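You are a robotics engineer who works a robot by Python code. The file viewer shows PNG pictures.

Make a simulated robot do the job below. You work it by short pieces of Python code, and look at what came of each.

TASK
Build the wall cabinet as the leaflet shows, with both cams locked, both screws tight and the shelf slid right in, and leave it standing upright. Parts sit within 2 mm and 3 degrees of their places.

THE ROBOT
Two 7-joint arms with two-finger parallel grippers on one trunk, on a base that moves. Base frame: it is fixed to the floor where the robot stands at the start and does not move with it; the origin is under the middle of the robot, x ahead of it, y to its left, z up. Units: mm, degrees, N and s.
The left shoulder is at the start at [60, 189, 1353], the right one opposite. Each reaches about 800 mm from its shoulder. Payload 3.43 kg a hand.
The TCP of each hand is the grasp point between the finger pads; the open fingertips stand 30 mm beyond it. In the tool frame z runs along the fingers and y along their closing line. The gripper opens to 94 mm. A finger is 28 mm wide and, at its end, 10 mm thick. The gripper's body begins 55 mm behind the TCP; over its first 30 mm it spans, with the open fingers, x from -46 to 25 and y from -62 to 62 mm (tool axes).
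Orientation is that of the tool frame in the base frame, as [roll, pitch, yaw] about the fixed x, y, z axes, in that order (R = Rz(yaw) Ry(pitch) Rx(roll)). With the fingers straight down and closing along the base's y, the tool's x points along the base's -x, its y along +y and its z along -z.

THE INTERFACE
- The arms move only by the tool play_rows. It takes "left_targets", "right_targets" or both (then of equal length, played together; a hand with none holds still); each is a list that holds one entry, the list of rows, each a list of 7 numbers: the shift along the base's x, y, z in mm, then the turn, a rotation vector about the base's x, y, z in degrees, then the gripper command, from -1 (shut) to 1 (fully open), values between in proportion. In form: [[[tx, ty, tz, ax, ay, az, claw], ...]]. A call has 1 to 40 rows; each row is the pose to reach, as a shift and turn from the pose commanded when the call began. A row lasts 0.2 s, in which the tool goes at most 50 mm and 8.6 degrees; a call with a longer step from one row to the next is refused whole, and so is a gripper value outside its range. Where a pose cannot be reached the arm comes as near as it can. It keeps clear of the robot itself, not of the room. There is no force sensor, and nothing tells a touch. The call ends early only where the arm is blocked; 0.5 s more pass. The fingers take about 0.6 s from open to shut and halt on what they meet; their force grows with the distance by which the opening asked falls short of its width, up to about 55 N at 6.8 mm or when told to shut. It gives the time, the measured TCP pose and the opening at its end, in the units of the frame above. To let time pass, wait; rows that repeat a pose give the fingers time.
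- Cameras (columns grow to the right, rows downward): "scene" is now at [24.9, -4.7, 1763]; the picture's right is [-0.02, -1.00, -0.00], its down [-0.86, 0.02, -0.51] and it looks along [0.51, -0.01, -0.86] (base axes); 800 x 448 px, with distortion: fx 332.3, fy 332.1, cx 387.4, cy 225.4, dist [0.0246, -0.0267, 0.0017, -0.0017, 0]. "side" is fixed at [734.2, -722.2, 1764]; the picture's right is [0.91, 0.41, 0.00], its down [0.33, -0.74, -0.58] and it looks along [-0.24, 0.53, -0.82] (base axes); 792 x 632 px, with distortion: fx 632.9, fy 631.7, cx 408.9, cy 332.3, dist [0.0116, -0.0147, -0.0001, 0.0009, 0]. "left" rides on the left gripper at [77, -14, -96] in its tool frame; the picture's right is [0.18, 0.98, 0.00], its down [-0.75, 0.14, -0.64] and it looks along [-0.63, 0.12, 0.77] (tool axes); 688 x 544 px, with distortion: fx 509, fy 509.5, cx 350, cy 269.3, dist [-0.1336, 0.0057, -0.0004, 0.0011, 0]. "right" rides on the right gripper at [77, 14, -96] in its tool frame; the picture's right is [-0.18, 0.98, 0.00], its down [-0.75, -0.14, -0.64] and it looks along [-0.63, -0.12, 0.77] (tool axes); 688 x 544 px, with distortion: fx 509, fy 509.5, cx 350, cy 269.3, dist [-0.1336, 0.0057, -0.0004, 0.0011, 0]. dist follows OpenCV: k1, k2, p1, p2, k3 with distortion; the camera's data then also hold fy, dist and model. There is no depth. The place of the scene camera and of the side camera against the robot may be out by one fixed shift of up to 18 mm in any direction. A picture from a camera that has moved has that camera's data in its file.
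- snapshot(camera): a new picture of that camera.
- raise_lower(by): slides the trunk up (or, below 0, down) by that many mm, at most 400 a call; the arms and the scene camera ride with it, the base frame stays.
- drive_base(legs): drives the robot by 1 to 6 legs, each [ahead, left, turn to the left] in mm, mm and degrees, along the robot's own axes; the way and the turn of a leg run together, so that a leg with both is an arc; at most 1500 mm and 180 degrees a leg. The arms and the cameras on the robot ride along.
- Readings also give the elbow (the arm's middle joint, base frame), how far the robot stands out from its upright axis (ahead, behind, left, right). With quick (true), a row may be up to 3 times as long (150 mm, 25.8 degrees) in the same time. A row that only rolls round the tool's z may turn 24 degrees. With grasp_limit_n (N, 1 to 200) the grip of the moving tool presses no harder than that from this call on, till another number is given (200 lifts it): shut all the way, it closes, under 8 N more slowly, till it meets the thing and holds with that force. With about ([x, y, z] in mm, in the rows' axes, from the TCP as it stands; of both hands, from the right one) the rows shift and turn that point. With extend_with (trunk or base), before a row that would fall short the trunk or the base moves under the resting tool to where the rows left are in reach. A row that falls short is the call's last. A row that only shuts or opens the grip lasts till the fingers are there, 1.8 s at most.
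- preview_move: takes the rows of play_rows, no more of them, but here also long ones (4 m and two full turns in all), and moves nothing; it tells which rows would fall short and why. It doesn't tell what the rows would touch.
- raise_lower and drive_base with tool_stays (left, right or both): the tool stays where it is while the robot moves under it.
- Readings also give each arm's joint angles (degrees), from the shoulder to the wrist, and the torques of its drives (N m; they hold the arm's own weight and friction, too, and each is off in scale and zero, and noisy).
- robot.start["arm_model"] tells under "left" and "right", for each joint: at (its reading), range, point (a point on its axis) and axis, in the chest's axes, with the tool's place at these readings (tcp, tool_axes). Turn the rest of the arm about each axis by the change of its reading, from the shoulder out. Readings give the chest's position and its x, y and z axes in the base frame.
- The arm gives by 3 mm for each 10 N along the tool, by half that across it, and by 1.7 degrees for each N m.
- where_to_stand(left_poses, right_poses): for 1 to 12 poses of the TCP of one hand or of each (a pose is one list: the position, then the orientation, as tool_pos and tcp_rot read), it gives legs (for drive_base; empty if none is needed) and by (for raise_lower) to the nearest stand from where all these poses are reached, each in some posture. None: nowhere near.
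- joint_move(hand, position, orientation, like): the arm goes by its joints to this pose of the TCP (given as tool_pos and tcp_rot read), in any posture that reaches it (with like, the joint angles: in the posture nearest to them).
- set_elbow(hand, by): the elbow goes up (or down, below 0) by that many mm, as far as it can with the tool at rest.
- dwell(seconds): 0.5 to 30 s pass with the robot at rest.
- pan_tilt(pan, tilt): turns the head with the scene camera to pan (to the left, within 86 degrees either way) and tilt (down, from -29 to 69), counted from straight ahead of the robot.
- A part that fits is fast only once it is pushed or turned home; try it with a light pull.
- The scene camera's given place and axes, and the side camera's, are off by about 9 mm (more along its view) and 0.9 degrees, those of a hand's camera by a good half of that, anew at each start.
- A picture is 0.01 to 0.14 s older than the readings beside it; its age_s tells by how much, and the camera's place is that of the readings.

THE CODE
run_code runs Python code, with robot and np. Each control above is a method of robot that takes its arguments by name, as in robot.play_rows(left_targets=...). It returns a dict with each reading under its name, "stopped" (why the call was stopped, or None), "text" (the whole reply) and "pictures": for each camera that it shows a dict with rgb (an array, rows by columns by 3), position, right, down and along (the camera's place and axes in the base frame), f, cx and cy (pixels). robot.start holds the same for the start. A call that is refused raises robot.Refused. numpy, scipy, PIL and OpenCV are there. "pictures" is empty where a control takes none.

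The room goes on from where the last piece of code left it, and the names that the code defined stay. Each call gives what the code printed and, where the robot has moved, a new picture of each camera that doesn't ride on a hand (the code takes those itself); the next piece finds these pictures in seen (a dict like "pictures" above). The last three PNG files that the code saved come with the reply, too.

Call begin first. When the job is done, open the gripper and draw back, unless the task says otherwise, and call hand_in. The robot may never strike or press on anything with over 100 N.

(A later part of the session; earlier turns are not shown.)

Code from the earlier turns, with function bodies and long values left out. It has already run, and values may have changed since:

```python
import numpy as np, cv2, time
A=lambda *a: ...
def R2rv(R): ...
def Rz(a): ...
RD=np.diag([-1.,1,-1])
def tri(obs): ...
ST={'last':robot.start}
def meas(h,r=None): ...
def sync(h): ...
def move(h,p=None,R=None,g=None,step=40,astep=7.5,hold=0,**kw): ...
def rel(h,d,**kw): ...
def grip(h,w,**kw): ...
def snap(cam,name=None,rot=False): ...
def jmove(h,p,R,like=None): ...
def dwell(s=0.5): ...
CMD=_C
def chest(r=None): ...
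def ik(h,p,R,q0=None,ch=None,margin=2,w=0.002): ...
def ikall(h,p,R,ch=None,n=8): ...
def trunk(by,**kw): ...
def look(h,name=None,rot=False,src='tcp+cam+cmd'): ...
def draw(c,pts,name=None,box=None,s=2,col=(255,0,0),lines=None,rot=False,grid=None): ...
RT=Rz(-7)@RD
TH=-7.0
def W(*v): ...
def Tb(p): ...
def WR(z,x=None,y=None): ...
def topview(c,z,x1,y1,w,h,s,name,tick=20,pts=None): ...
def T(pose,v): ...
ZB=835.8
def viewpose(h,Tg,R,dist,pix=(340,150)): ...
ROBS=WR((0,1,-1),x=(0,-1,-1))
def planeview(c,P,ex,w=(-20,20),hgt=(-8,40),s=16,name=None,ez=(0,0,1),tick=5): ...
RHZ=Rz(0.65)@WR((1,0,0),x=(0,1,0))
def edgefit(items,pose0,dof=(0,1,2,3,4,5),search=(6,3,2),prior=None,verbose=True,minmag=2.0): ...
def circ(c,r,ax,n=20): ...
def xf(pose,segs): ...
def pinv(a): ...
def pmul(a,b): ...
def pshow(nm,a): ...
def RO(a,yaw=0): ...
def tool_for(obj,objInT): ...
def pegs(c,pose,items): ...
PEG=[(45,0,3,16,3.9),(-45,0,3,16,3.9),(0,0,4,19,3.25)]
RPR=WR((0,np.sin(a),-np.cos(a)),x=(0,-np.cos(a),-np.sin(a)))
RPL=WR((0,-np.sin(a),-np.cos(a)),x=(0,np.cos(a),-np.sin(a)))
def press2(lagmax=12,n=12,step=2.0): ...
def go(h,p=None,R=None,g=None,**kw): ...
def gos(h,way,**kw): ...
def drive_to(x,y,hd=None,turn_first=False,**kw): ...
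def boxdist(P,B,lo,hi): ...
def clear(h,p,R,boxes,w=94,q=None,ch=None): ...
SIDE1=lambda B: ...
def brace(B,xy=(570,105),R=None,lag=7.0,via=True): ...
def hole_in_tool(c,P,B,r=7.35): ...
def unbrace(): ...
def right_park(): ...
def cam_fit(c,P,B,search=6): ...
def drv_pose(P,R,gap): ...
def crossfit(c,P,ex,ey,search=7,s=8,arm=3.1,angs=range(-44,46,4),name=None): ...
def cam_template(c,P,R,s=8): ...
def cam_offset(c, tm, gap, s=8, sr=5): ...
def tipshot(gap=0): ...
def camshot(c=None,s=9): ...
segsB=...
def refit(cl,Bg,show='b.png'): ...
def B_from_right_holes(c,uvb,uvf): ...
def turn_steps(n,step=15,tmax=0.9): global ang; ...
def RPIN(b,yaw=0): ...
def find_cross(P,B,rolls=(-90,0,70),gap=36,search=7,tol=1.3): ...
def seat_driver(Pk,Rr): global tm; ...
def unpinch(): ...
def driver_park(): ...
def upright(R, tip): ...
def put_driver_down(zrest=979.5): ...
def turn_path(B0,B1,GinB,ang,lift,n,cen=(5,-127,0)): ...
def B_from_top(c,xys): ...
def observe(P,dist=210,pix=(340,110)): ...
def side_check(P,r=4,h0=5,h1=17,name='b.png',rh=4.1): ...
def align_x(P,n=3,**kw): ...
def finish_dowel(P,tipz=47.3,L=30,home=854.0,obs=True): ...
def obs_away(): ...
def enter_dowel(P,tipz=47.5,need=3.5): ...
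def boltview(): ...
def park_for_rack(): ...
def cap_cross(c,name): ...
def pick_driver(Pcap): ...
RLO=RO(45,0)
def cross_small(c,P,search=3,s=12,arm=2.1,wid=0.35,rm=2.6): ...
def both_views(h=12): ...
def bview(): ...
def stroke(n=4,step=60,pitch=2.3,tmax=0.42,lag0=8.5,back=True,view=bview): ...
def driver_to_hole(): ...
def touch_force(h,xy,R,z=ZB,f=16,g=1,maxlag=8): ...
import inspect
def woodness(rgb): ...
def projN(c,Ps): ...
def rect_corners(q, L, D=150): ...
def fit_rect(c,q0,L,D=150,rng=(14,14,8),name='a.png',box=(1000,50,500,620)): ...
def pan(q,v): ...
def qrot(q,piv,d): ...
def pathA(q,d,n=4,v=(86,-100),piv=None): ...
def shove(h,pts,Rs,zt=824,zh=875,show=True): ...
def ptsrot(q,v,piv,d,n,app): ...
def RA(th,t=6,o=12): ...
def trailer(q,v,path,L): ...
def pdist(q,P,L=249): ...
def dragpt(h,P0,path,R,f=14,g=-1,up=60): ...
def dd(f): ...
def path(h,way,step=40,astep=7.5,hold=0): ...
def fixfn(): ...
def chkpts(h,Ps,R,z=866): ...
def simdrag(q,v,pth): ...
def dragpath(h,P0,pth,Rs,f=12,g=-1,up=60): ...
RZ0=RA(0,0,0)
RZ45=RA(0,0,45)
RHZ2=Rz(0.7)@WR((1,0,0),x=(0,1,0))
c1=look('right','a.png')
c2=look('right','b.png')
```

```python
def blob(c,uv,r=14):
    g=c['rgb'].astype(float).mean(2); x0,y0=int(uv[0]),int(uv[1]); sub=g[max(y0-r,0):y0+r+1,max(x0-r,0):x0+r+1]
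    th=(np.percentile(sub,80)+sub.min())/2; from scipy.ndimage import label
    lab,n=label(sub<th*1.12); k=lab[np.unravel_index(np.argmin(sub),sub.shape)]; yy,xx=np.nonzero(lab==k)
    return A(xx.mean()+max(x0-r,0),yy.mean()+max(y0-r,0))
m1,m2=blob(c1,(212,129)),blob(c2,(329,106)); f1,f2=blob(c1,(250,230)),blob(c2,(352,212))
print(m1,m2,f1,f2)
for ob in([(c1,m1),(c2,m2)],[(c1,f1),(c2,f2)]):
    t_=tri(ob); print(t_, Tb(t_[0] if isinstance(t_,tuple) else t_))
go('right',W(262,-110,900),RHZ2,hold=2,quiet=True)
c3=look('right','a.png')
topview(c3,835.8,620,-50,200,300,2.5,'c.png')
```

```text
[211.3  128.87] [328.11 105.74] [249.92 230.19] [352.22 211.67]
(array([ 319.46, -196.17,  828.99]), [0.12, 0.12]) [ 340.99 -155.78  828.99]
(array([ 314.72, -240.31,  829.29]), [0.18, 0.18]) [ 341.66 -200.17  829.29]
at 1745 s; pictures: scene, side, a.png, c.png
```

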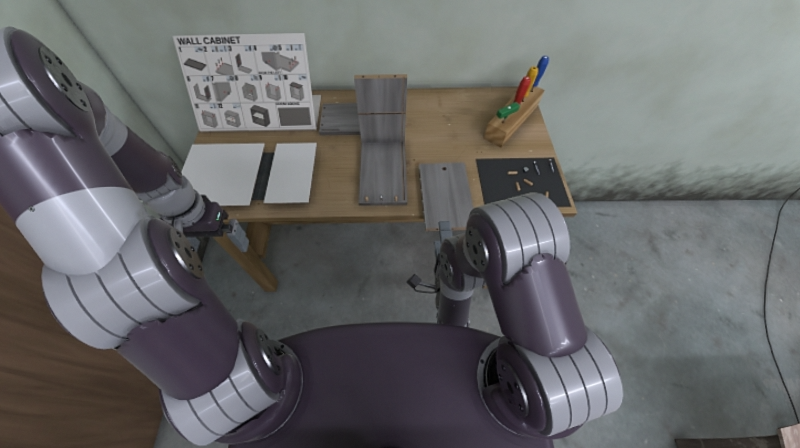

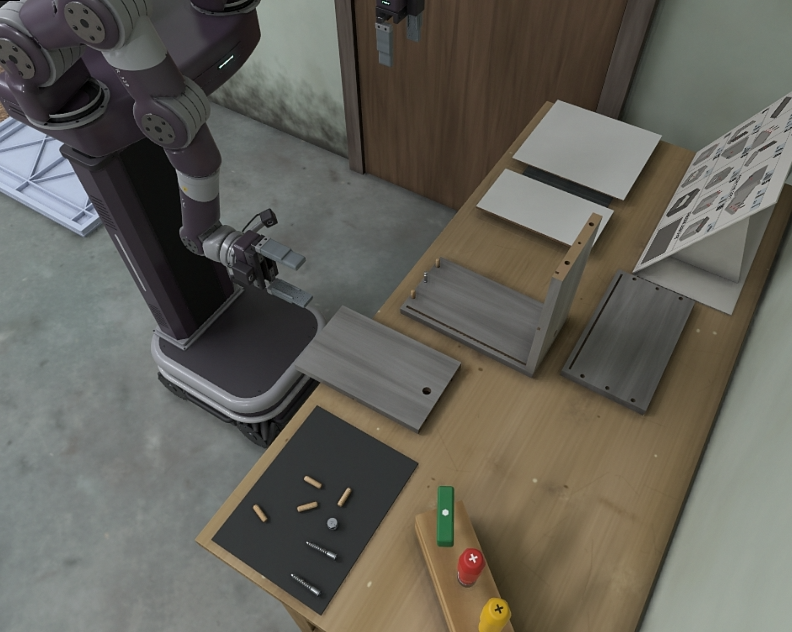

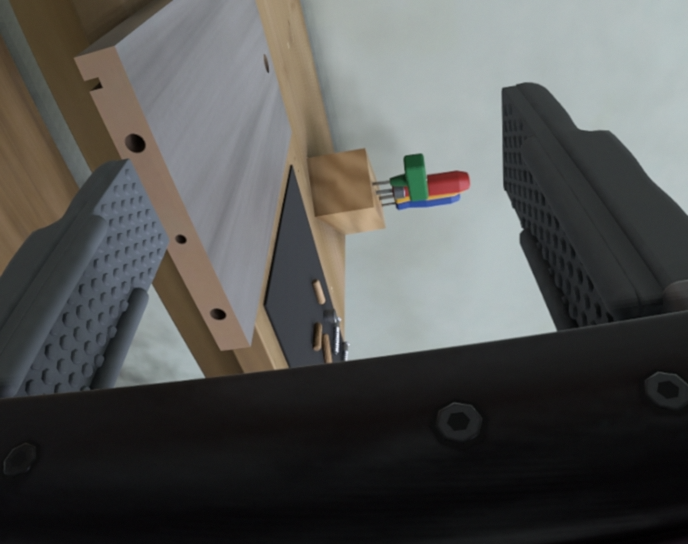

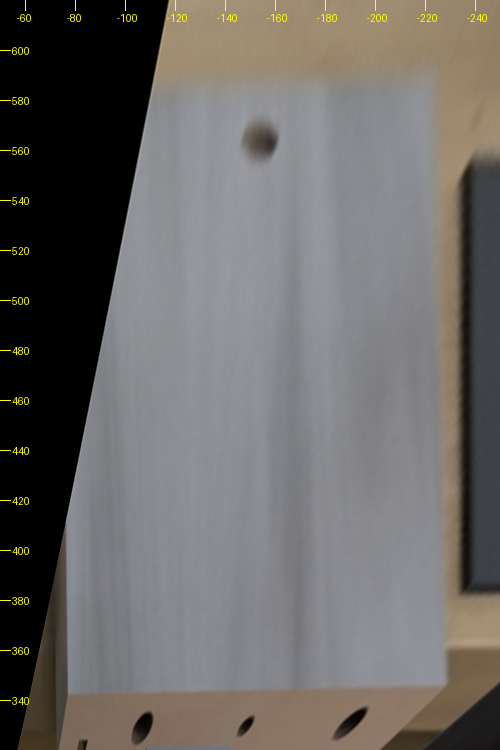

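```python
RHZ2=Rz(0.9)@WR((1,0,0),x=(0,1,0))
go('right',W(270,-157.4,828.2),RHZ2,quiet=True)
go('right',W(320,-156.6,828.2),RHZ2,quiet=True)
go('right',W(361.5,-156,828.2),RHZ2,step=10,hold=2)
grip('right',22); move('right',g=-1,hold=4)
cg=look('right','a.png')
rel('right',(0,0,25),step=5,hold=2)
cg2=look('right','b.png')
```

```text
right pos [ 339.6 -199.7  827.6] rpy [90.2  0.  83.5] w 94.0 | dpos [-0.19 -0.81 -0.6 ] drot [ 0.02  0.2  -0.4 ] | J [  1.  92.  60.  24.  -1. -86.  90.] t 1749.1 
right pos [ 339.2 -199.9  827.8] rpy [90.2 -0.1 83.6] w 22.1 | dpos [-0.59 -1.01 -0.4 ] drot [ 0.12  0.19 -0.3 ] | J [  1.  92.  60.  24.  -1. -86.  90.] t 1750.0 
right pos [ 339.9 -199.6  828. ] rpy [90.3 -0.1 83.6] w 19.9 | dpos [ 0.11 -0.71 -0.2 ] drot [ 0.13  0.29 -0.3 ] | J [  0.  92.  60.  24.  -1. -86.  90.] t 1751.4 
right pos [ 339.8 -198.6  853.4] rpy [90.4  0.1 83.6] w 19.9 | dpos [0.01 0.29 0.2 ] drot [-0.06  0.41 -0.3 ] | J [  0.  83.  66.  29.  -1. -88.  90.] t 1753.7
at 1754 s; pictures: scene, side, a.png, b.png
```

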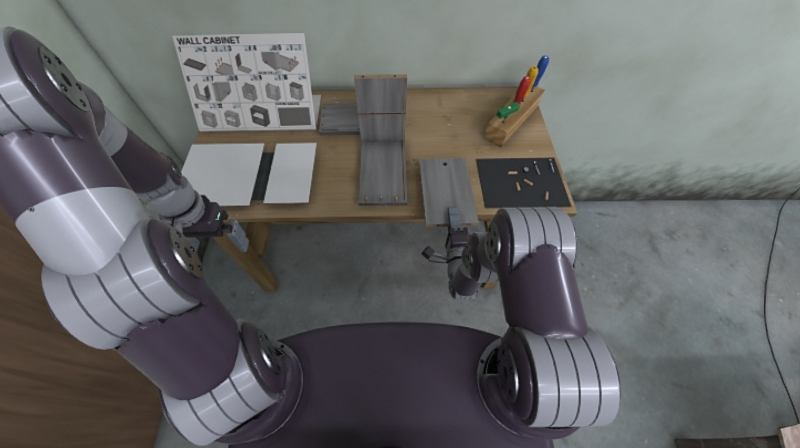

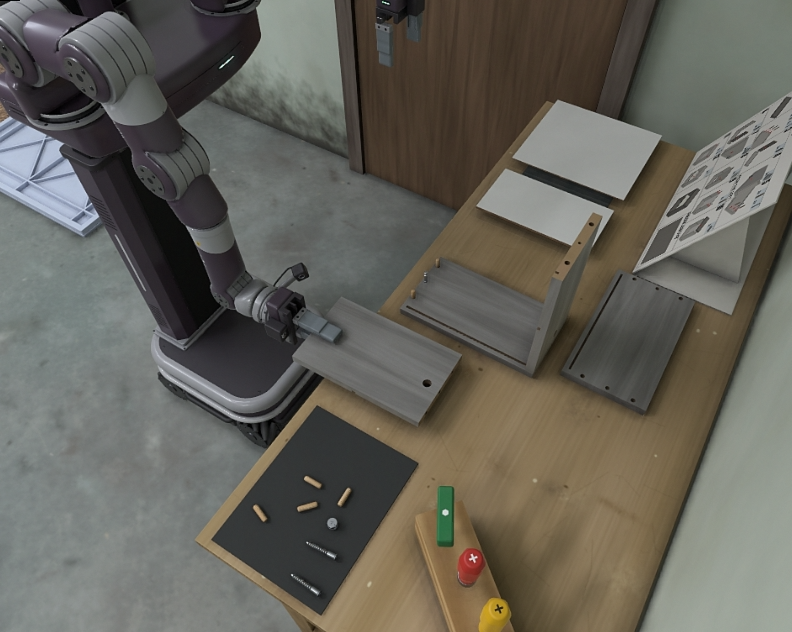

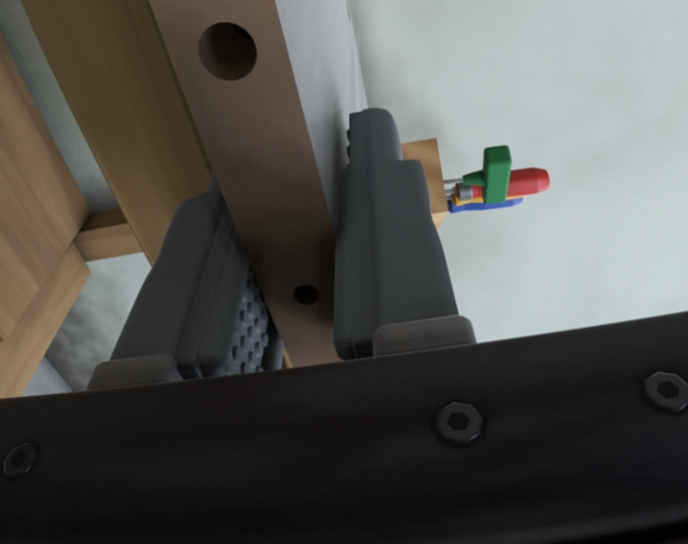

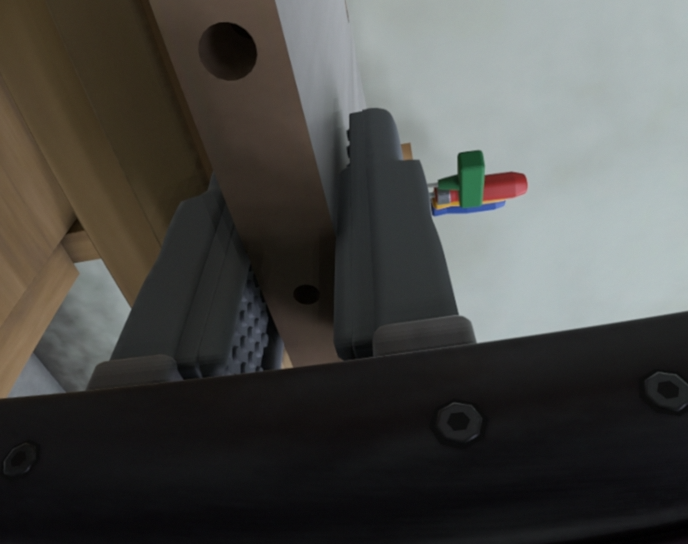

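```python
go('right',W(380,-156,960),RHZ2,step=20,quiet=True)
trunk(125); dwell(0.8); sync('left'); sync('right'); CMD['right'][2]=-1
for p_,R_ in[(W(380,-156,1110),RA(0,0,60)),(W(370,-156,1140),RA(0,0,30)),(W(360,-156,1140),RA(0,0,0)),(W(360,-156,1140),RA(180,0,0))]:
    r=ik('right',p_,R_); print(r[0].round(),round(r[1],1))
gos('right',[(W(380,-156,1110),RA(0,0,60)),(W(370,-156,1140),RA(0,0,30)),(W(360,-156,1140),RA(0,0,0))],step=20,astep=4)
gos('right',[(W(360,-156,1140),RA(a_,0,0)) for a_ in(60,120,180)],astep=6)
print('RO',Rz(-TH)@RO,'RLO',Rz(-TH)@RLO,'ROBS',Rz(-TH)@ROBS,'RPR',RPR,'RPL',RPL)
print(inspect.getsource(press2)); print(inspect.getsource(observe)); print(segsB)
```

```text
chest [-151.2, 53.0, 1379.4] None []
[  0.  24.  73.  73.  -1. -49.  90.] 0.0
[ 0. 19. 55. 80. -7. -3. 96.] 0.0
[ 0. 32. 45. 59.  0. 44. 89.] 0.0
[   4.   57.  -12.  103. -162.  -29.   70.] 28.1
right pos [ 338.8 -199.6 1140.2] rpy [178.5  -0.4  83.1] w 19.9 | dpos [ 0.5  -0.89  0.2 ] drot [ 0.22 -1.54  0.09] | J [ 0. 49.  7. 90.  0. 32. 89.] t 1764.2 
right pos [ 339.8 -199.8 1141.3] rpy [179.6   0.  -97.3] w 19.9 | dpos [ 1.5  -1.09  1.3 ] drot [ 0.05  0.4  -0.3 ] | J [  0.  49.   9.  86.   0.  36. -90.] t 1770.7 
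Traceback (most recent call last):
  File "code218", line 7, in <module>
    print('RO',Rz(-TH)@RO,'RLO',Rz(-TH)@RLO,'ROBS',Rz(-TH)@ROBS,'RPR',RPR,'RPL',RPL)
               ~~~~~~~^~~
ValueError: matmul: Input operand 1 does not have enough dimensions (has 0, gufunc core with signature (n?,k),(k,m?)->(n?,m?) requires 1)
at 1771 s; pictures: scene, side
```

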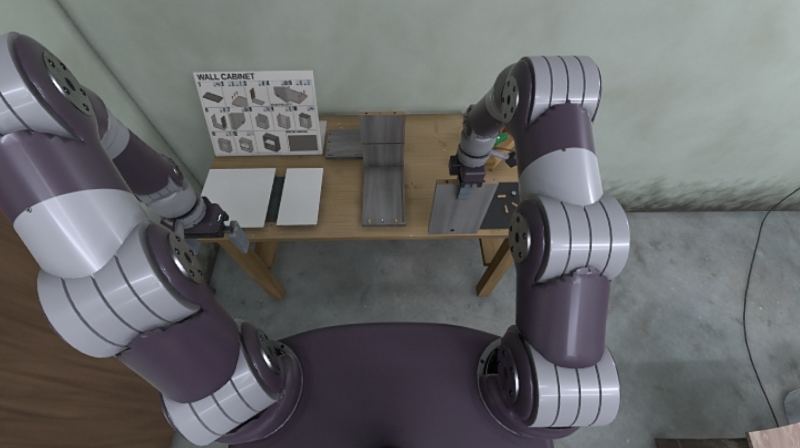

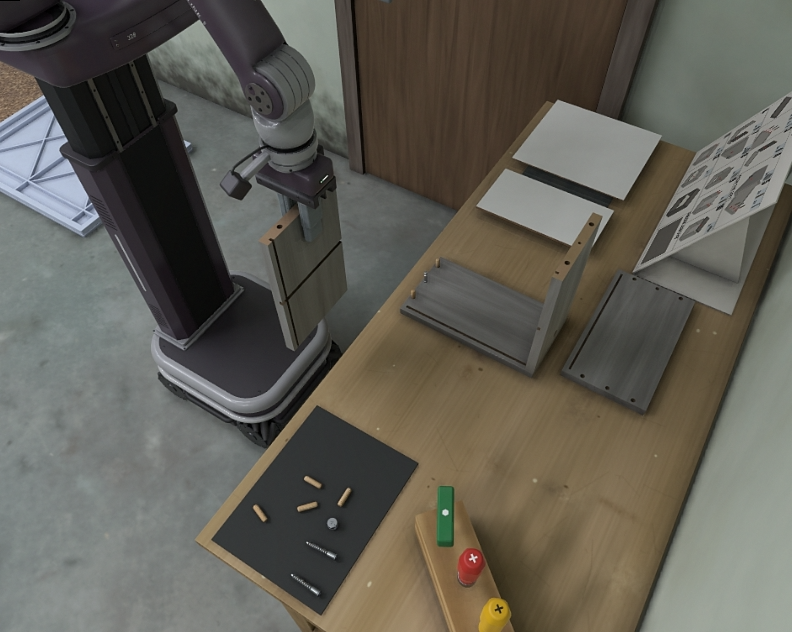

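```python
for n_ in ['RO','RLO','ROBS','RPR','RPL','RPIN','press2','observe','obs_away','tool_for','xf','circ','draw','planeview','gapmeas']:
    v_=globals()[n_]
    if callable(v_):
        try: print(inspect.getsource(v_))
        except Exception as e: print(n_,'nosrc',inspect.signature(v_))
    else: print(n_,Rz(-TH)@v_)
print(len(segsB),segsB[:3])
dd(edgefit)
```

```text
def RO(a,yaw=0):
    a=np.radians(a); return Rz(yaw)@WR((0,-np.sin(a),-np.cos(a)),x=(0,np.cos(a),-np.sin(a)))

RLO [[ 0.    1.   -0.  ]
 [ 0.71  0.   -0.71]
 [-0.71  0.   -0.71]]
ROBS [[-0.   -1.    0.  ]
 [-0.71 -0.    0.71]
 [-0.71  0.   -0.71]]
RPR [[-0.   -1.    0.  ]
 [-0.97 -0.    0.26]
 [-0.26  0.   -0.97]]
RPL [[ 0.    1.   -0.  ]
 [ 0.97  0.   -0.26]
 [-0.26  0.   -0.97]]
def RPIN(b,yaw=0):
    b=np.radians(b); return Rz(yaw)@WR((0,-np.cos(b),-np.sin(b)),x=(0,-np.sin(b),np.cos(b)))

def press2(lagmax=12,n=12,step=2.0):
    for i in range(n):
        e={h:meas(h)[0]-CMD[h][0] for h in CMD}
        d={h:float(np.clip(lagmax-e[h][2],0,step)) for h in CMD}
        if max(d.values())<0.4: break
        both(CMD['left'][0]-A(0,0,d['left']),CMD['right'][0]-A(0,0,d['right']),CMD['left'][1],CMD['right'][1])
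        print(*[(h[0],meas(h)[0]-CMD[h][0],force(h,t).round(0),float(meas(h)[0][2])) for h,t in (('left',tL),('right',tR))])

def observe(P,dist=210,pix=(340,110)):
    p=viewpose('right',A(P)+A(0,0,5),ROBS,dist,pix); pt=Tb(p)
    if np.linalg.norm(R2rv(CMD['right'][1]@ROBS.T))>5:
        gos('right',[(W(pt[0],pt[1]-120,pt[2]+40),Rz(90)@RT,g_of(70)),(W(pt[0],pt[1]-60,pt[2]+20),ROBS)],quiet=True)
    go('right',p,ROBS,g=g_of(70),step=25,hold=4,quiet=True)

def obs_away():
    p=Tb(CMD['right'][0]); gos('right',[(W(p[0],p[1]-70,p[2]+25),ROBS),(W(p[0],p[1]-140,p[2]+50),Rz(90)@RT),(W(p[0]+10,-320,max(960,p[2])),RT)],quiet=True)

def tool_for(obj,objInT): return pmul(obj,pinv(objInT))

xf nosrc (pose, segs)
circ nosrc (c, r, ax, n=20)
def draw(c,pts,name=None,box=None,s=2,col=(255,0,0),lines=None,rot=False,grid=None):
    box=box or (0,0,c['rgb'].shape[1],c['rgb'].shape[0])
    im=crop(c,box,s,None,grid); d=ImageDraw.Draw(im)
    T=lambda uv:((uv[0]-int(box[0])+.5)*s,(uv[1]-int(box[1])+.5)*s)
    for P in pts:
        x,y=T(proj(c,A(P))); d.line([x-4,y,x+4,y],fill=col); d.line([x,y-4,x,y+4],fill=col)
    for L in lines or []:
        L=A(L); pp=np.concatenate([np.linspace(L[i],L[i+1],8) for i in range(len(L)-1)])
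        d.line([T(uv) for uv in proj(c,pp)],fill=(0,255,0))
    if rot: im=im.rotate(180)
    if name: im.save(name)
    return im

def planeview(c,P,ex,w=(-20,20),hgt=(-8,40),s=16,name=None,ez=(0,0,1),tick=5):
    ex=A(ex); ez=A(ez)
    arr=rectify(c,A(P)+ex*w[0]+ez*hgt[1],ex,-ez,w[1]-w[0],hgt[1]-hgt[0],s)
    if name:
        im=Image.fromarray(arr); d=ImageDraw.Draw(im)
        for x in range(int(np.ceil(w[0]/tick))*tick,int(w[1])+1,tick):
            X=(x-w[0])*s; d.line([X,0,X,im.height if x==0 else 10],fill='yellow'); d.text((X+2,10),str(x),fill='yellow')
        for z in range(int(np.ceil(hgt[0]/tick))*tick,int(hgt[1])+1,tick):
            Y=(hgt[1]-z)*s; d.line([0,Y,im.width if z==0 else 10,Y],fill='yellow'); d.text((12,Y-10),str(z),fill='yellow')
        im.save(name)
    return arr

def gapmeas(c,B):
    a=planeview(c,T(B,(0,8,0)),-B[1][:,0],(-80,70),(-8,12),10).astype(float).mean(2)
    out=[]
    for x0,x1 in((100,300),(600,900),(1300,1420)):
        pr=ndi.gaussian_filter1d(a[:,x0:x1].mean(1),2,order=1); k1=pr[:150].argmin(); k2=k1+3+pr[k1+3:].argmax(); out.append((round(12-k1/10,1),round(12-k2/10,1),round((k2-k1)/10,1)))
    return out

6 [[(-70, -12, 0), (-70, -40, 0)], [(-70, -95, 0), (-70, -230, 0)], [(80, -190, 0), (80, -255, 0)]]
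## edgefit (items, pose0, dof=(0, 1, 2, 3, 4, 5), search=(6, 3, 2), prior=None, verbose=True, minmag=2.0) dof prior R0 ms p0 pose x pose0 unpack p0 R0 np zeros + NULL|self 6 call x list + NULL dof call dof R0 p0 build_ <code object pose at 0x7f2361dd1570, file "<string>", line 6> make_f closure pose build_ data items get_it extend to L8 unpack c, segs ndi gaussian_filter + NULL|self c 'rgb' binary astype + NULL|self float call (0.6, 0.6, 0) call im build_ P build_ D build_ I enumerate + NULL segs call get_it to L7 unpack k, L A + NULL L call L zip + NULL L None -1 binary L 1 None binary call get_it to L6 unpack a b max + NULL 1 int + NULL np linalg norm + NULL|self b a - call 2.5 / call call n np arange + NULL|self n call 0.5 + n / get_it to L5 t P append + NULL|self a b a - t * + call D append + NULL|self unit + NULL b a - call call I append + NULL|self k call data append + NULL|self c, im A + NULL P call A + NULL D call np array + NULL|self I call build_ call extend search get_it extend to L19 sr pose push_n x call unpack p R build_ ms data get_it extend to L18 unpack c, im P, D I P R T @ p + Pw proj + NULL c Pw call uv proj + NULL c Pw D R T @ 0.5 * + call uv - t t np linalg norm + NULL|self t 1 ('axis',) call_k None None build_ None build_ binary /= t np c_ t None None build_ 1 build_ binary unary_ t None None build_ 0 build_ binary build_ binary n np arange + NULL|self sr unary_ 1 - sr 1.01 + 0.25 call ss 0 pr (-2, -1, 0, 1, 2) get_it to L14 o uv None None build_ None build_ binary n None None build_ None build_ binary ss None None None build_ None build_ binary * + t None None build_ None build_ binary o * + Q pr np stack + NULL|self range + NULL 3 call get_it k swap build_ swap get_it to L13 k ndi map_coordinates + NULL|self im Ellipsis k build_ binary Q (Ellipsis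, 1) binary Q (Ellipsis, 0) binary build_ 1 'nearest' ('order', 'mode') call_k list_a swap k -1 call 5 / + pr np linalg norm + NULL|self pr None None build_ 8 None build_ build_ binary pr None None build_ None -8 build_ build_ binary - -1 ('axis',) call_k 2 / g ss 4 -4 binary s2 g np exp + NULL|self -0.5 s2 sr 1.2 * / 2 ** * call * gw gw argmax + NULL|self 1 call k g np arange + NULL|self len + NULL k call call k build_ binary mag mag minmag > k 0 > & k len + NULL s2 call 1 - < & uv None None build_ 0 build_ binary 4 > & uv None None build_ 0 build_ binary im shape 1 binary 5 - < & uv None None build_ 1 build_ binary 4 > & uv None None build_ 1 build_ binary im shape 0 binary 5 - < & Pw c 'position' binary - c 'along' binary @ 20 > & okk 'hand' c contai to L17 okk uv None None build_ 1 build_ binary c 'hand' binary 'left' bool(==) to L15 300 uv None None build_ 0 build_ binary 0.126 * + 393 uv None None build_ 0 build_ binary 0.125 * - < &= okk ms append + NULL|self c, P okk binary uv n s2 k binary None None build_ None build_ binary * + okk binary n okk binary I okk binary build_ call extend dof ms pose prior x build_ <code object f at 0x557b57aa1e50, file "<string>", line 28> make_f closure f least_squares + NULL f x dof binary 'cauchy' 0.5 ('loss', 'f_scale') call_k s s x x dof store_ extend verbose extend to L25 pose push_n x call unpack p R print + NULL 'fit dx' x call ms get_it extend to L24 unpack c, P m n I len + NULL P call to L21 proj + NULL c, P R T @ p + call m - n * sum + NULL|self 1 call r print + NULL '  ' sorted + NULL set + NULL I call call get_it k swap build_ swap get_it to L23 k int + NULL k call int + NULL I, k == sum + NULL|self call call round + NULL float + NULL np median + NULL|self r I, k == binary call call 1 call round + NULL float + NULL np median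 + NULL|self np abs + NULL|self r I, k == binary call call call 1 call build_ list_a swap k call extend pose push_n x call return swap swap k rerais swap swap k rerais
at 1771 s; pictures: none, as the robot has not moved
```

```python
BR6=(W(444.7,51.5,ZB),Rz(TH-90))
SinT=pinv((A(0,0,229.),Rz(180)@RD))
def chs(bx_,by_,z,hd=TH):
    cp,cR=chest(); b=ST['last']['robot x, y, heading']; D=Rz(hd-b[2]); p=W(bx_,by_,0)+D@(cp-A(b[0],b[1],0)); p[2]=z; return (p,D@cR)
def vw(yaw,Tg,dist,pitch=0,pix=(340,110)):
    R=Rz(yaw)@RO(45-pitch); return viewpose('left',Tg,R,dist,pix),R
V1=vw(4,T(BR6,(-45,0,20)),235,pitch=20); V2=vw(80,T(BR6,(0,0,20)),230,pitch=20); V3=vw(45,T(BR6,(-25,0,20)),230,pitch=20)
for V_ in(V1,V2,V3): print('TCP',Tb(V_[0]),'cam',Tb(V_[0]+V_[1]@A(77,-14,-96)))
def test(bx_,by_,z):
    ch=chs(bx_,by_,z); out=[]
    for hz in(45,0):
        p,R=tool_for((BR6[0]+A(0,0,hz),BR6[1]),SinT); r=ik('right',p,R,ch=ch); out.append((r[0].round().tolist(),round(r[1])))
    print(bx_,by_,z,out)
    for p,R in(V1,V3,V2):
        print('    L',[(q.round().tolist()) for q in [x[0] if isinstance(x,tuple) else x for x in ikall('left',p,R,ch=ch)]][:2])
test(-20,60,1350); test(20,120,1350); test(-60,100,1330)
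```

```text
TCP [441.46 166.86 956.84] cam [ 419.8   275.97 1011.31]
TCP [379.35  64.95 953.52] cam [ 268.24   70.32 1007.98]
TCP [398.89 125.   953.52] cam [ 310.95  193.13 1007.98]
-20 60 1350 [([-24.0, 45.0, 11.0, 91.0, 0.0, 33.0, -66.0], 0), ([-24.0, 51.0, 12.0, 88.0, 0.0, 29.0, -66.0], 0)]
Traceback (most recent call last):
  File "code220", line 16, in <module>
    test(-20,60,1350); test(20,120,1350); test(-60,100,1330)
    ~~~~^^^^^^^^^^^^^
  File "code220", line 15, in test
    print('    L',[(q.round().tolist()) for q in [x[0] if isinstance(x,tuple) else x for x in ikall('left',p,R,ch=ch)]][:2])
                    ^^^^^^^
AttributeError: 'float' object has no attribute 'round'
at 1771 s; pictures: none, as the robot has not moved
```

```python
V1=vw(2,T(BR6,(-45,0,20)),240); V2=vw(80,T(BR6,(0,0,20)),240); V3=vw(45,T(BR6,(-25,0,20)),240)
for V_ in(V1,V2,V3): print('TCP',Tb(V_[0]),'cam',Tb(V_[0]+V_[1]@A(77,-14,-96)))
print(ikall('left',V1[0],V1[1],ch=chs(-20,60,1350))[:2])
def test(bx_,by_,z):
    ch=chs(bx_,by_,z); out=[]
    for hz in(45,0):
        p,R=tool_for((BR6[0]+A(0,0,hz),BR6[1]),SinT); r=ik('right',p,R,ch=ch); out.append((r[0].round().tolist(),round(r[1])))
    print(bx_,by_,z,out); q=None
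    for p,R in(V2,V3,V1):
        r=ik('left',p,R,q0=q if q is not None else A(0,50,40,80,0,-40,90.),ch=ch); q=r[0]; print('    L',q.round(),round(r[1],1))
test(-20,60,1350); test(20,120,1350); test(-60,100,1330); test(-60,20,1330)
print(ST['last']['left_joint angles'])
```

```text
TCP [442.48 201.85 928.51] cam [424.22 323.62 941.95]
TCP [341.19  71.23 928.51] cam [218.28  78.68 941.95]
TCP [371.22 152.03 928.51] cam [274.82 228.64 941.95]
[(0.0, array([  13.,   87.,    1.,   81., -112.,  -48.,   16.])), (0.0, array([  13.,   80.,   15.,   72., -113.,  -49.,   17.]))]
-20 60 1350 [([-24.0, 45.0, 11.0, 91.0, 0.0, 33.0, -66.0], 0), ([-24.0, 51.0, 12.0, 88.0, 0.0, 29.0, -66.0], 0)]
    L [-45.  62.  47.  91.  27. -62.  12.] 0.0
    L [  1.  63.  45.  91. -36. -59. -16.] 0.0
    L [  13.   78.   19.   69. -114.  -49.   18.] 0.0
20 120 1350 [([-18.0, 36.0, 16.0, 104.0, 0.0, 24.0, -72.0], 0), ([-18.0, 43.0, 18.0, 101.0, 0.0, 19.0, -72.0], 0)]
    L [-61.  65.  40.  92.  42. -56.  15.] 0.0
    L [-17.  64.  45.  96. -21. -68. -13.] 0.0
    L [  6.  74.  22.  80. -97. -45.   5.] 0.0
-60 100 1330 [([-17.0, 47.0, 8.0, 86.0, 0.0, 39.0, -73.0], 0), ([-17.0, 52.0, 9.0, 84.0, 0.0, 35.0, -73.0], 0)]
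    L [-45.  61.  39.  90.  30. -53.   7.] 0.0
    L [ -8.  61.  38.  92. -32. -54.  -9.] 0.0
    L [   7.   80.   13.   67. -114.  -50.   27.] 0.0
-60 20 1330 [([-26.0, 53.0, 5.0, 78.0, 0.0, 45.0, -64.0], 0), ([-26.0, 58.0, 6.0, 76.0, 0.0, 40.0, -64.0], 0)]
    L [-30.  56.  49.  92.  16. -61.   7.] 0.0
    L [  9.  59.  42.  89. -47. -52. -11.] 0.0
    L [  17.   81.   14.   60. -124.  -56.   29.] 0.0
[30.9, 25.1, 9.2, 122.1, 0.2, 23.6, -31.0]
at 1771 s; pictures: none, as the robot has not moved
```

```python
go('right',W(340,-156,1170),CMD['right'][1],quiet=True)
drive_to(-20,60); CMD['right'][2]=-1
trunk(-30); dwell(0.8); sync('left'); sync('right'); CMD['right'][2]=-1
gos('left',[(W(330,330,1080),Rz(-45)@RT),(W(340,200,1000),Rz(45)@RO(30)),(V3[0],V3[1])],hold=3)
c3=look('left'); go('left',V2[0],V2[1],hold=3,quiet=True); c2=look('left')
gos('left',[V3,V1],hold=3,quiet=True); c1=look('left')
PEG=[(-45,0,2,15,4),(45,0,2,15,4)]
def segB(c,pose):
    cp=T(pinv(pose),c['position']); s=pegs(c,pose,PEG)
    s+=[[(-68,-8,0),(78,-8,0)],[(-68,-8,-16),(78,-8,-16)]] if cp[1]<-60 else [[(-68,-8,0),(78,-8,0)]]
    s+=[[(-70,-8,-1),(-70,-8,-15)]]
    if cp[0]<-100: s+=[[(-70,-6,-16),(-70,120,-16)]]
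    else: s+=[[(-70,-6,0),(-70,120,0)],[(80,-8,-1),(80,-8,-15)]]
    return s
for c_,n_ in((c1,'a.png'),(c3,'b.png'),(c2,'c.png')): draw(c_,[],n_,box=(60,0,640,300),s=2,lines=xf(BR6,segB(c_,BR6)),rot=True)
```

```text
base [-14.4, 62.4, -7.3] chest [-9.4, 62.2, 1386.7] None []
base(table) (array([-22.  ,  60.17]), -7.3) L [ 323.49  414.51 1201.7 ] R [ 478.49 -132.27 1169.8 ]
chest [-11.9, 62.1, 1359.1] None []
PREVIEW left hand would fall short: row 5 (row 5: joint 3, 7 at its end (1 is at the shoulder); short by 79.0 mm and 14.0 degrees; another posture of the arm reaches the last pose; with extend_with the robot looks for a place from which the rows are in reach)
Traceback (most recent call last):
  File "code222", line 4, in <module>
    gos('left',[(W(330,330,1080),Rz(-45)@RT),(W(340,200,1000),Rz(45)@RO(30)),(V3[0],V3[1])],hold=3)
    ~~~^^^^^^^^^^^^^^^^^^^^^^^^^^^^^^^^^^^^^^^^^^^^^^^^^^^^^^^^^^^^^^^^^^^^^^^^^^^^^^^^^^^^^^^^^^^^
  File "code109", line 11, in gos
    if not ok(h,way): raise Stop('preview')
                      ^^^^^^^^^^^^^^^^^^^^^
Stop: preview
at 1777 s; pictures: scene, side
```

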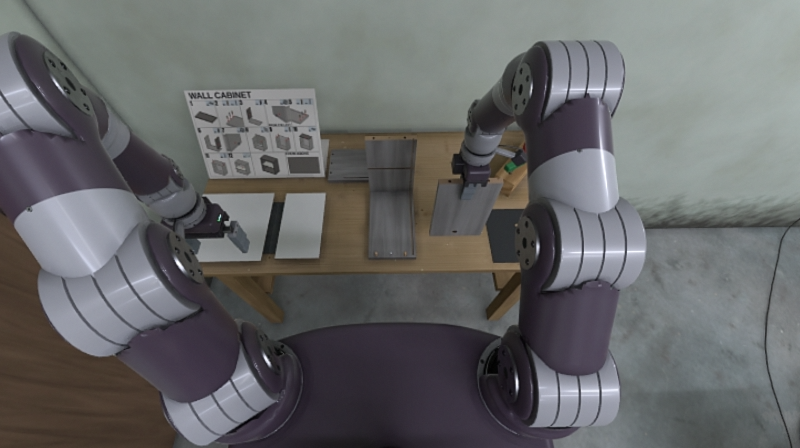

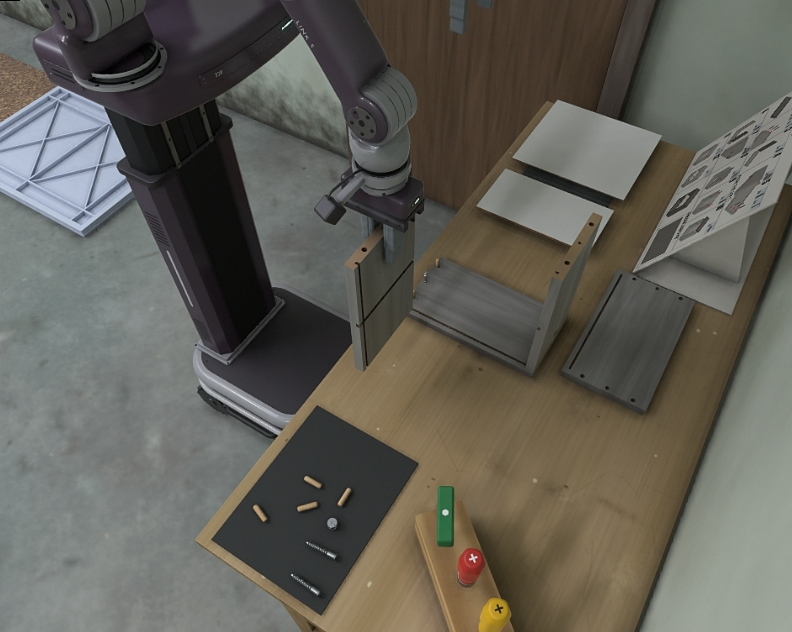

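```python
jmove('left',W(330,220,1030),V3[1],like=(5,45,45,100,-36,-45,-16))
go('left',V3[0],V3[1],hold=3)
c3=look('left'); go('left',V2[0],V2[1],hold=3,quiet=True); c2=look('left')
gos('left',[V3,V1],hold=3,quiet=True); c1=look('left')
PEG=[(-45,0,2,15,4),(45,0,2,15,4)]
def segB(c,pose):
    cp=T(pinv(pose),c['position']); s=pegs(c,pose,PEG)
    s+=[[(-68,-8,0),(78,-8,0)],[(-68,-8,-16),(78,-8,-16)]] if cp[1]<-60 else [[(-68,-8,0),(78,-8,0)]]
    s+=[[(-70,-8,-1),(-70,-8,-15)]]
    if cp[0]<-100: s+=[[(-70,-6,-16),(-70,120,-16)]]
    else: s+=[[(-70,-6,0),(-70,120,0)],[(80,-8,-1),(80,-8,-15)]]
    return s
for c_,n_ in((c1,'a.png'),(c3,'b.png'),(c2,'c.png')): draw(c_,[],n_,box=(60,0,640,300),s=2,lines=xf(BR6,segB(c_,BR6)),rot=True)
```

```text
left pos [ 354.4  177.9 1030.7] rpy [-179.9   44.7  128.2] w 93.8 | dpos [ 0.05 -0.24  0.7 ] drot [0.19 0.24 0.13] | J [ 22.  38.  49. 113. -52. -55. -23.] t 1779.2 
left pos [385.4 106.5 928.6] rpy [180.   44.9 128. ] w 93.8 | dpos [-1.58  0.84  0.09] drot [0.08 0.06 0.  ] | J [  2.  60.  48.  90. -37. -59. -16.] t 1781.4
at 1787 s; pictures: scene, side, a.png, b.png, c.png
```

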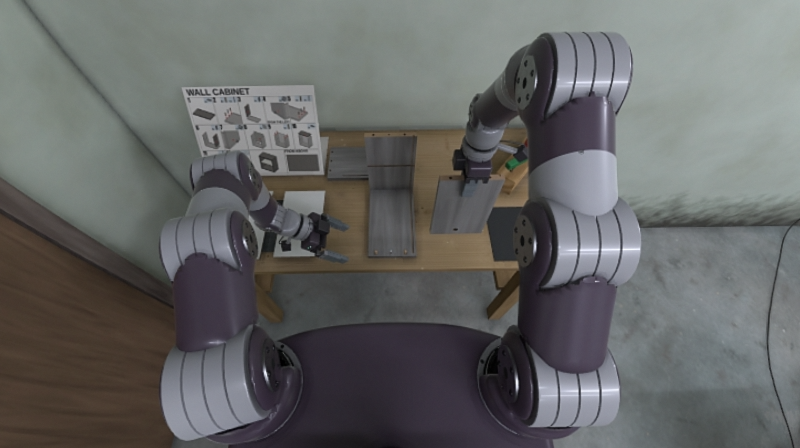

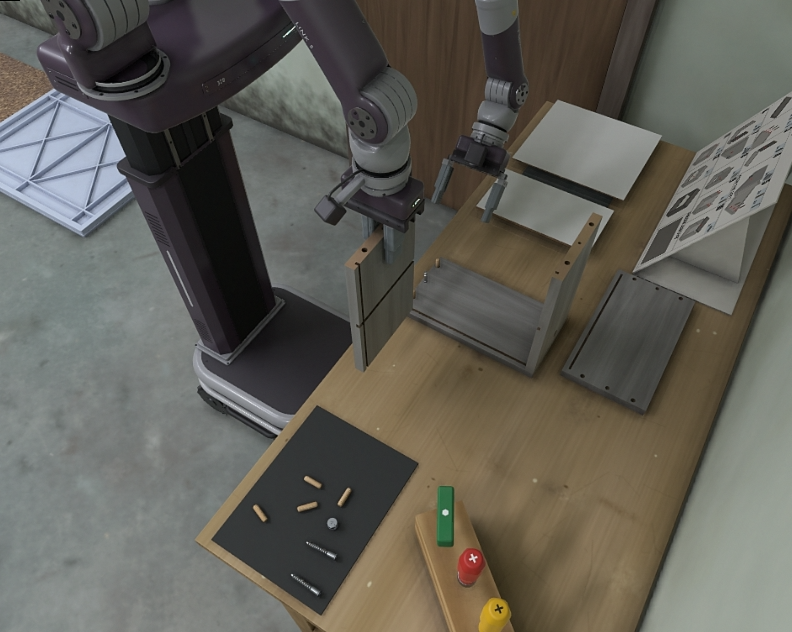

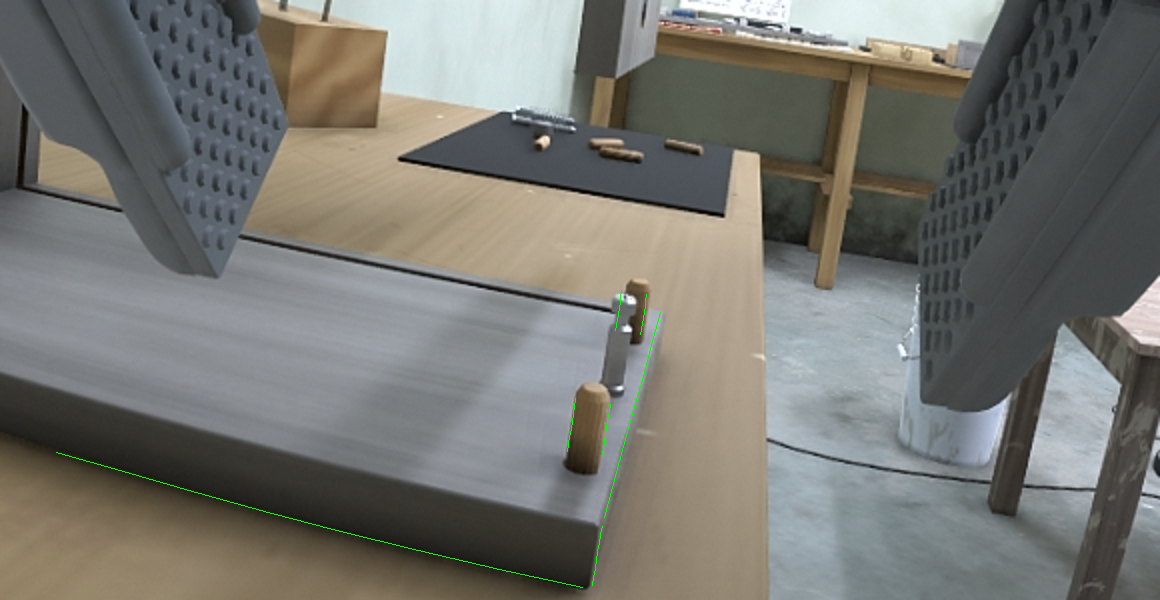

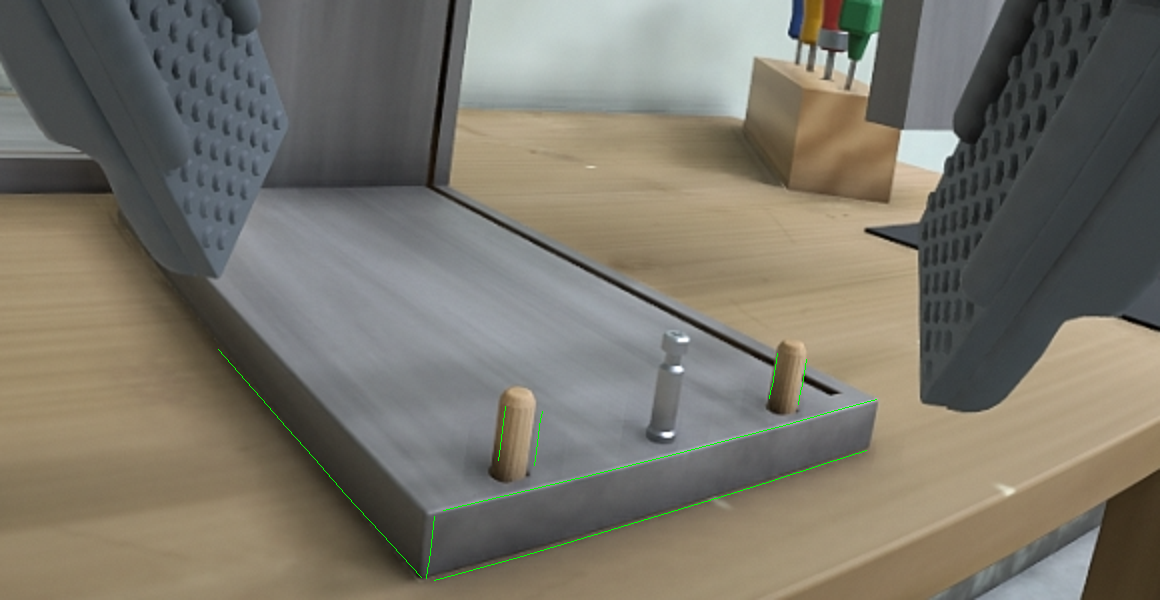

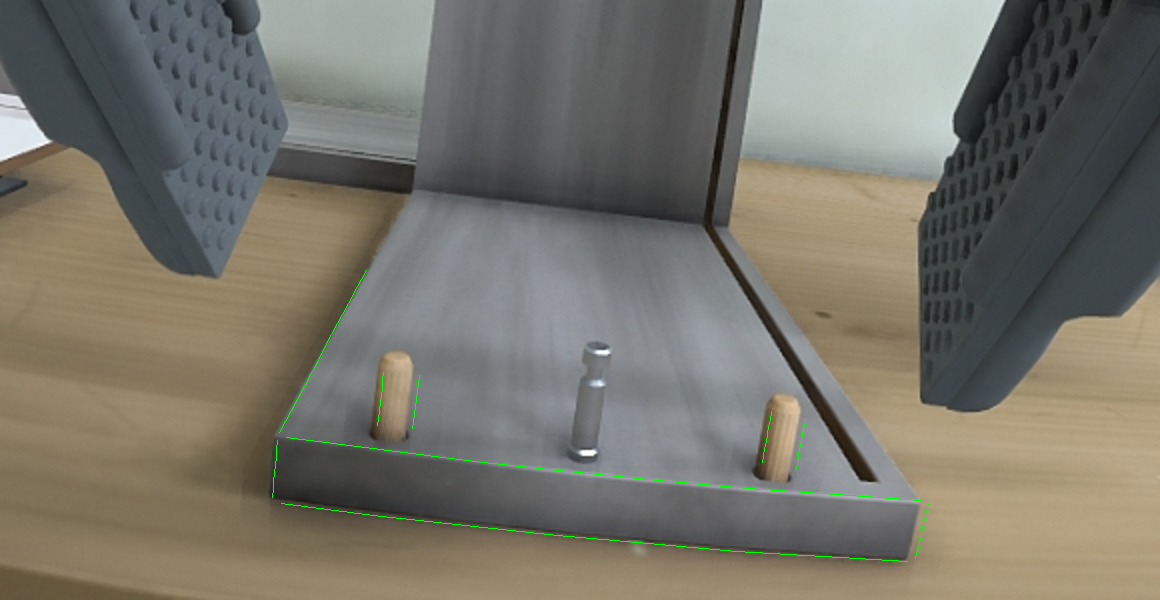

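```python
def segB2(c,pose):
    cp=T(pinv(pose),c['position']); s=pegs(c,pose,PEG if cp[1]<-60 else PEG[:1])
    s+=[[(-66,-8,-16),(76,-8,-16)]] if cp[1]<-60 else [[(-66,-8,0),(76,-8,0)],[(-70,-8,-2),(-70,-8,-14)]]
    return s
BR7=edgefit([(c_,segB2(c_,BR6)) for c_ in(c1,c2,c3)],BR6,dof=(0,1,2,5),search=(6,3,2))
pshow(BR7); print(Tb(BR7[0]))
a_=planeview(c2,T(BR7,(0,-8,0)),BR7[1][:,0],(-80,90),(-22,35),7,'a.png')
a_=planeview(c2,T(BR7,(0,0,0)),BR7[1][:,0],(-80,90),(-8,35),7,'b.png')
a_=planeview(c1,T(BR7,(-70,0,0)),-BR7[1][:,1],(-60,20),(-22,35),10,'c.png')
```

```text
fit dx [-1.68 -0.27  0.67  0.    0.   -0.66]
   [(0, 5, 0.3, 0.3), (1, 5, -0.5, 0.5), (2, 56, 0.0, 0.3), (3, 4, 0.2, 0.2)]
   [(0, 5, 0.1, 0.1), (1, 5, -0.2, 0.2), (2, 5, 0.3, 0.3), (3, 5, 0.3, 0.3), (4, 56, -0.1, 0.3)]
   [(0, 5, 0.1, 0.1), (1, 5, -0.2, 0.2), (2, 5, -0.2, 0.2), (3, 5, -0.2, 0.2), (4, 56, 0.2, 0.2)]
Traceback (most recent call last):
  File "code224", line 6, in <module>
    pshow(BR7); print(Tb(BR7[0]))
    ~~~~~^^^^^
TypeError: pshow() missing 1 required positional argument: 'a'
at 1787 s; pictures: none, as the robot has not moved
```

```python
print(Tb(BR7[0]),R2rv(BR7[1]@Rz(TH-90).T))
a_=planeview(c2,T(BR7,(0,-8,0)),BR7[1][:,0],(-80,90),(-22,35),7,'a.png')
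a_=planeview(c2,T(BR7,(0,0,0)),BR7[1][:,0],(-80,90),(-8,35),7,'b.png')
a_=planeview(c1,T(BR7,(-70,0,0)),-BR7[1][:,1],(-60,20),(-22,35),10,'c.png')
```

```text
[444.43  53.18 836.47] [ 0.    0.   -0.66]
at 1787 s; pictures: a.png, b.png, c.png
```

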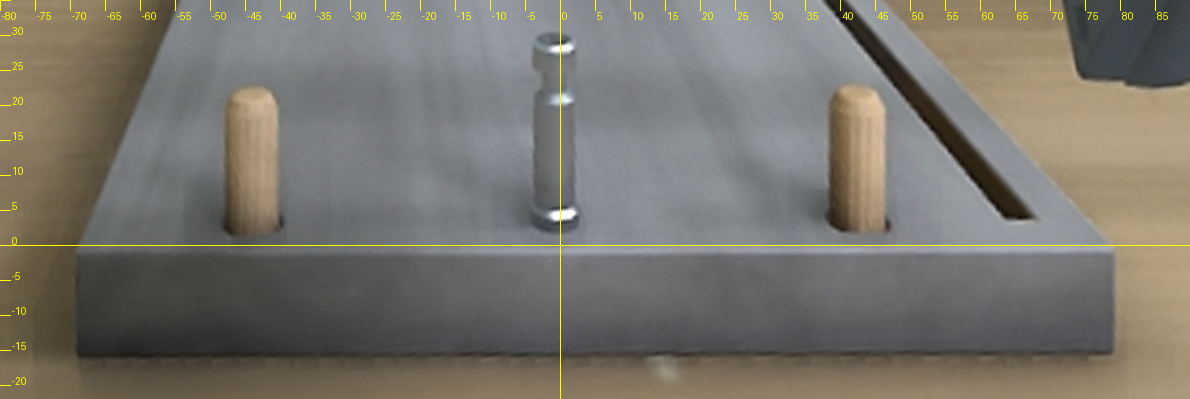

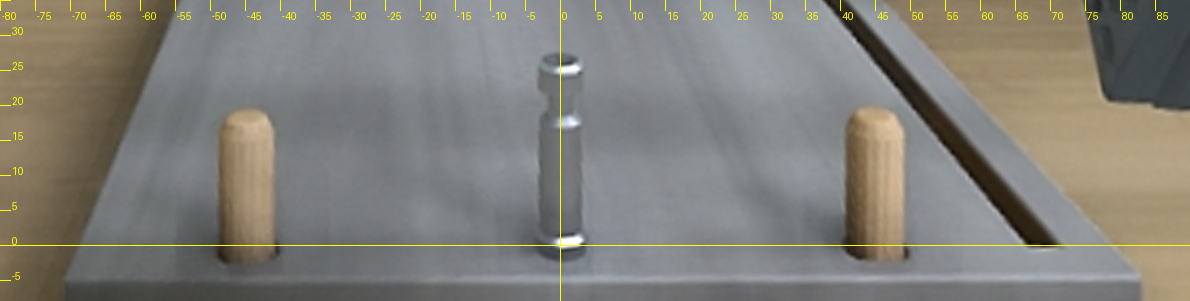

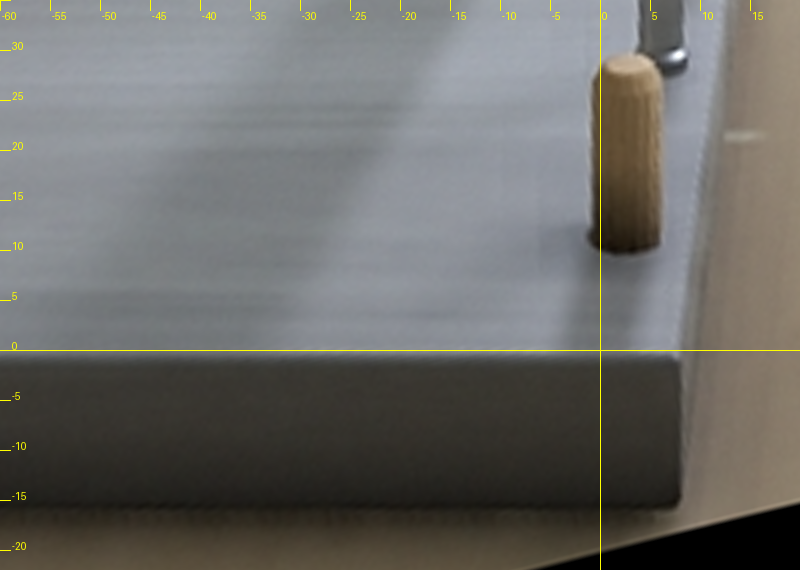

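```python
def side_at(hz,B=None,off=(0,0,0)):
    B=B or BR7; return tool_for((B[0]+A(0,0,hz)+B[1]@A(off),B[1]),SinT)
p_,R_=side_at(60)
gos('right',[(W(446,-120,p_[2]),R_),(p_,R_)],step=20,quiet=True)
go('right',*side_at(36),step=8,hold=3)
def three(order=(0,2,1)):
    Vs=[V1,V2,V3]; cs={}
    for i in order:
        go('left',Vs[i][0],Vs[i][1],hold=3,quiet=True); cs[i]=look('left')
    return cs[0],cs[1],cs[2]
c1,c2,c3=three()
def segS(c,pose):
    cp=T(pinv(pose),c['position'])
    if cp[1]<-60:
        s=[[(-66,-8,0),(76,-8,0)],circ((0,-8,25),7.5,1)]
        s+=[[(79,-8,3),(79,-8,60)]]
        s+=[[(-69,8,3),(-69,8,60)]] if cp[0]<-90 else [[(-69,-8,3),(-69,-8,60)]]
    else: s=[[(-69,8,3),(-69,8,60)],[(-69,-6,0),(-69,6,0)],[(-66,-8,0),(76,-8,0)],[(79,-8,3),(79,-8,60)]]
    return s
Sp=pmul(meas('right'),SinT)
for c_,n_ in((c1,'a.png'),(c3,'b.png'),(c2,'c.png')): draw(c_,[],n_,box=(60,0,640,340),s=2,lines=xf(BR7,segB2(c_,BR7))+xf(Sp,segS(c_,Sp)),rot=True)
```

```text
right pos [ 448.9   -2.3 1102.3] rpy [179.8   0.  -97.9] w 19.9 | dpos [ 1.3  -0.92  0.83] drot [ 0.03  0.2  -0.24] | J [-24.  48.   6.  93.   0.  33. -65.] t 1791.4
at 1796 s; pictures: scene, side, a.png, b.png, c.png
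```

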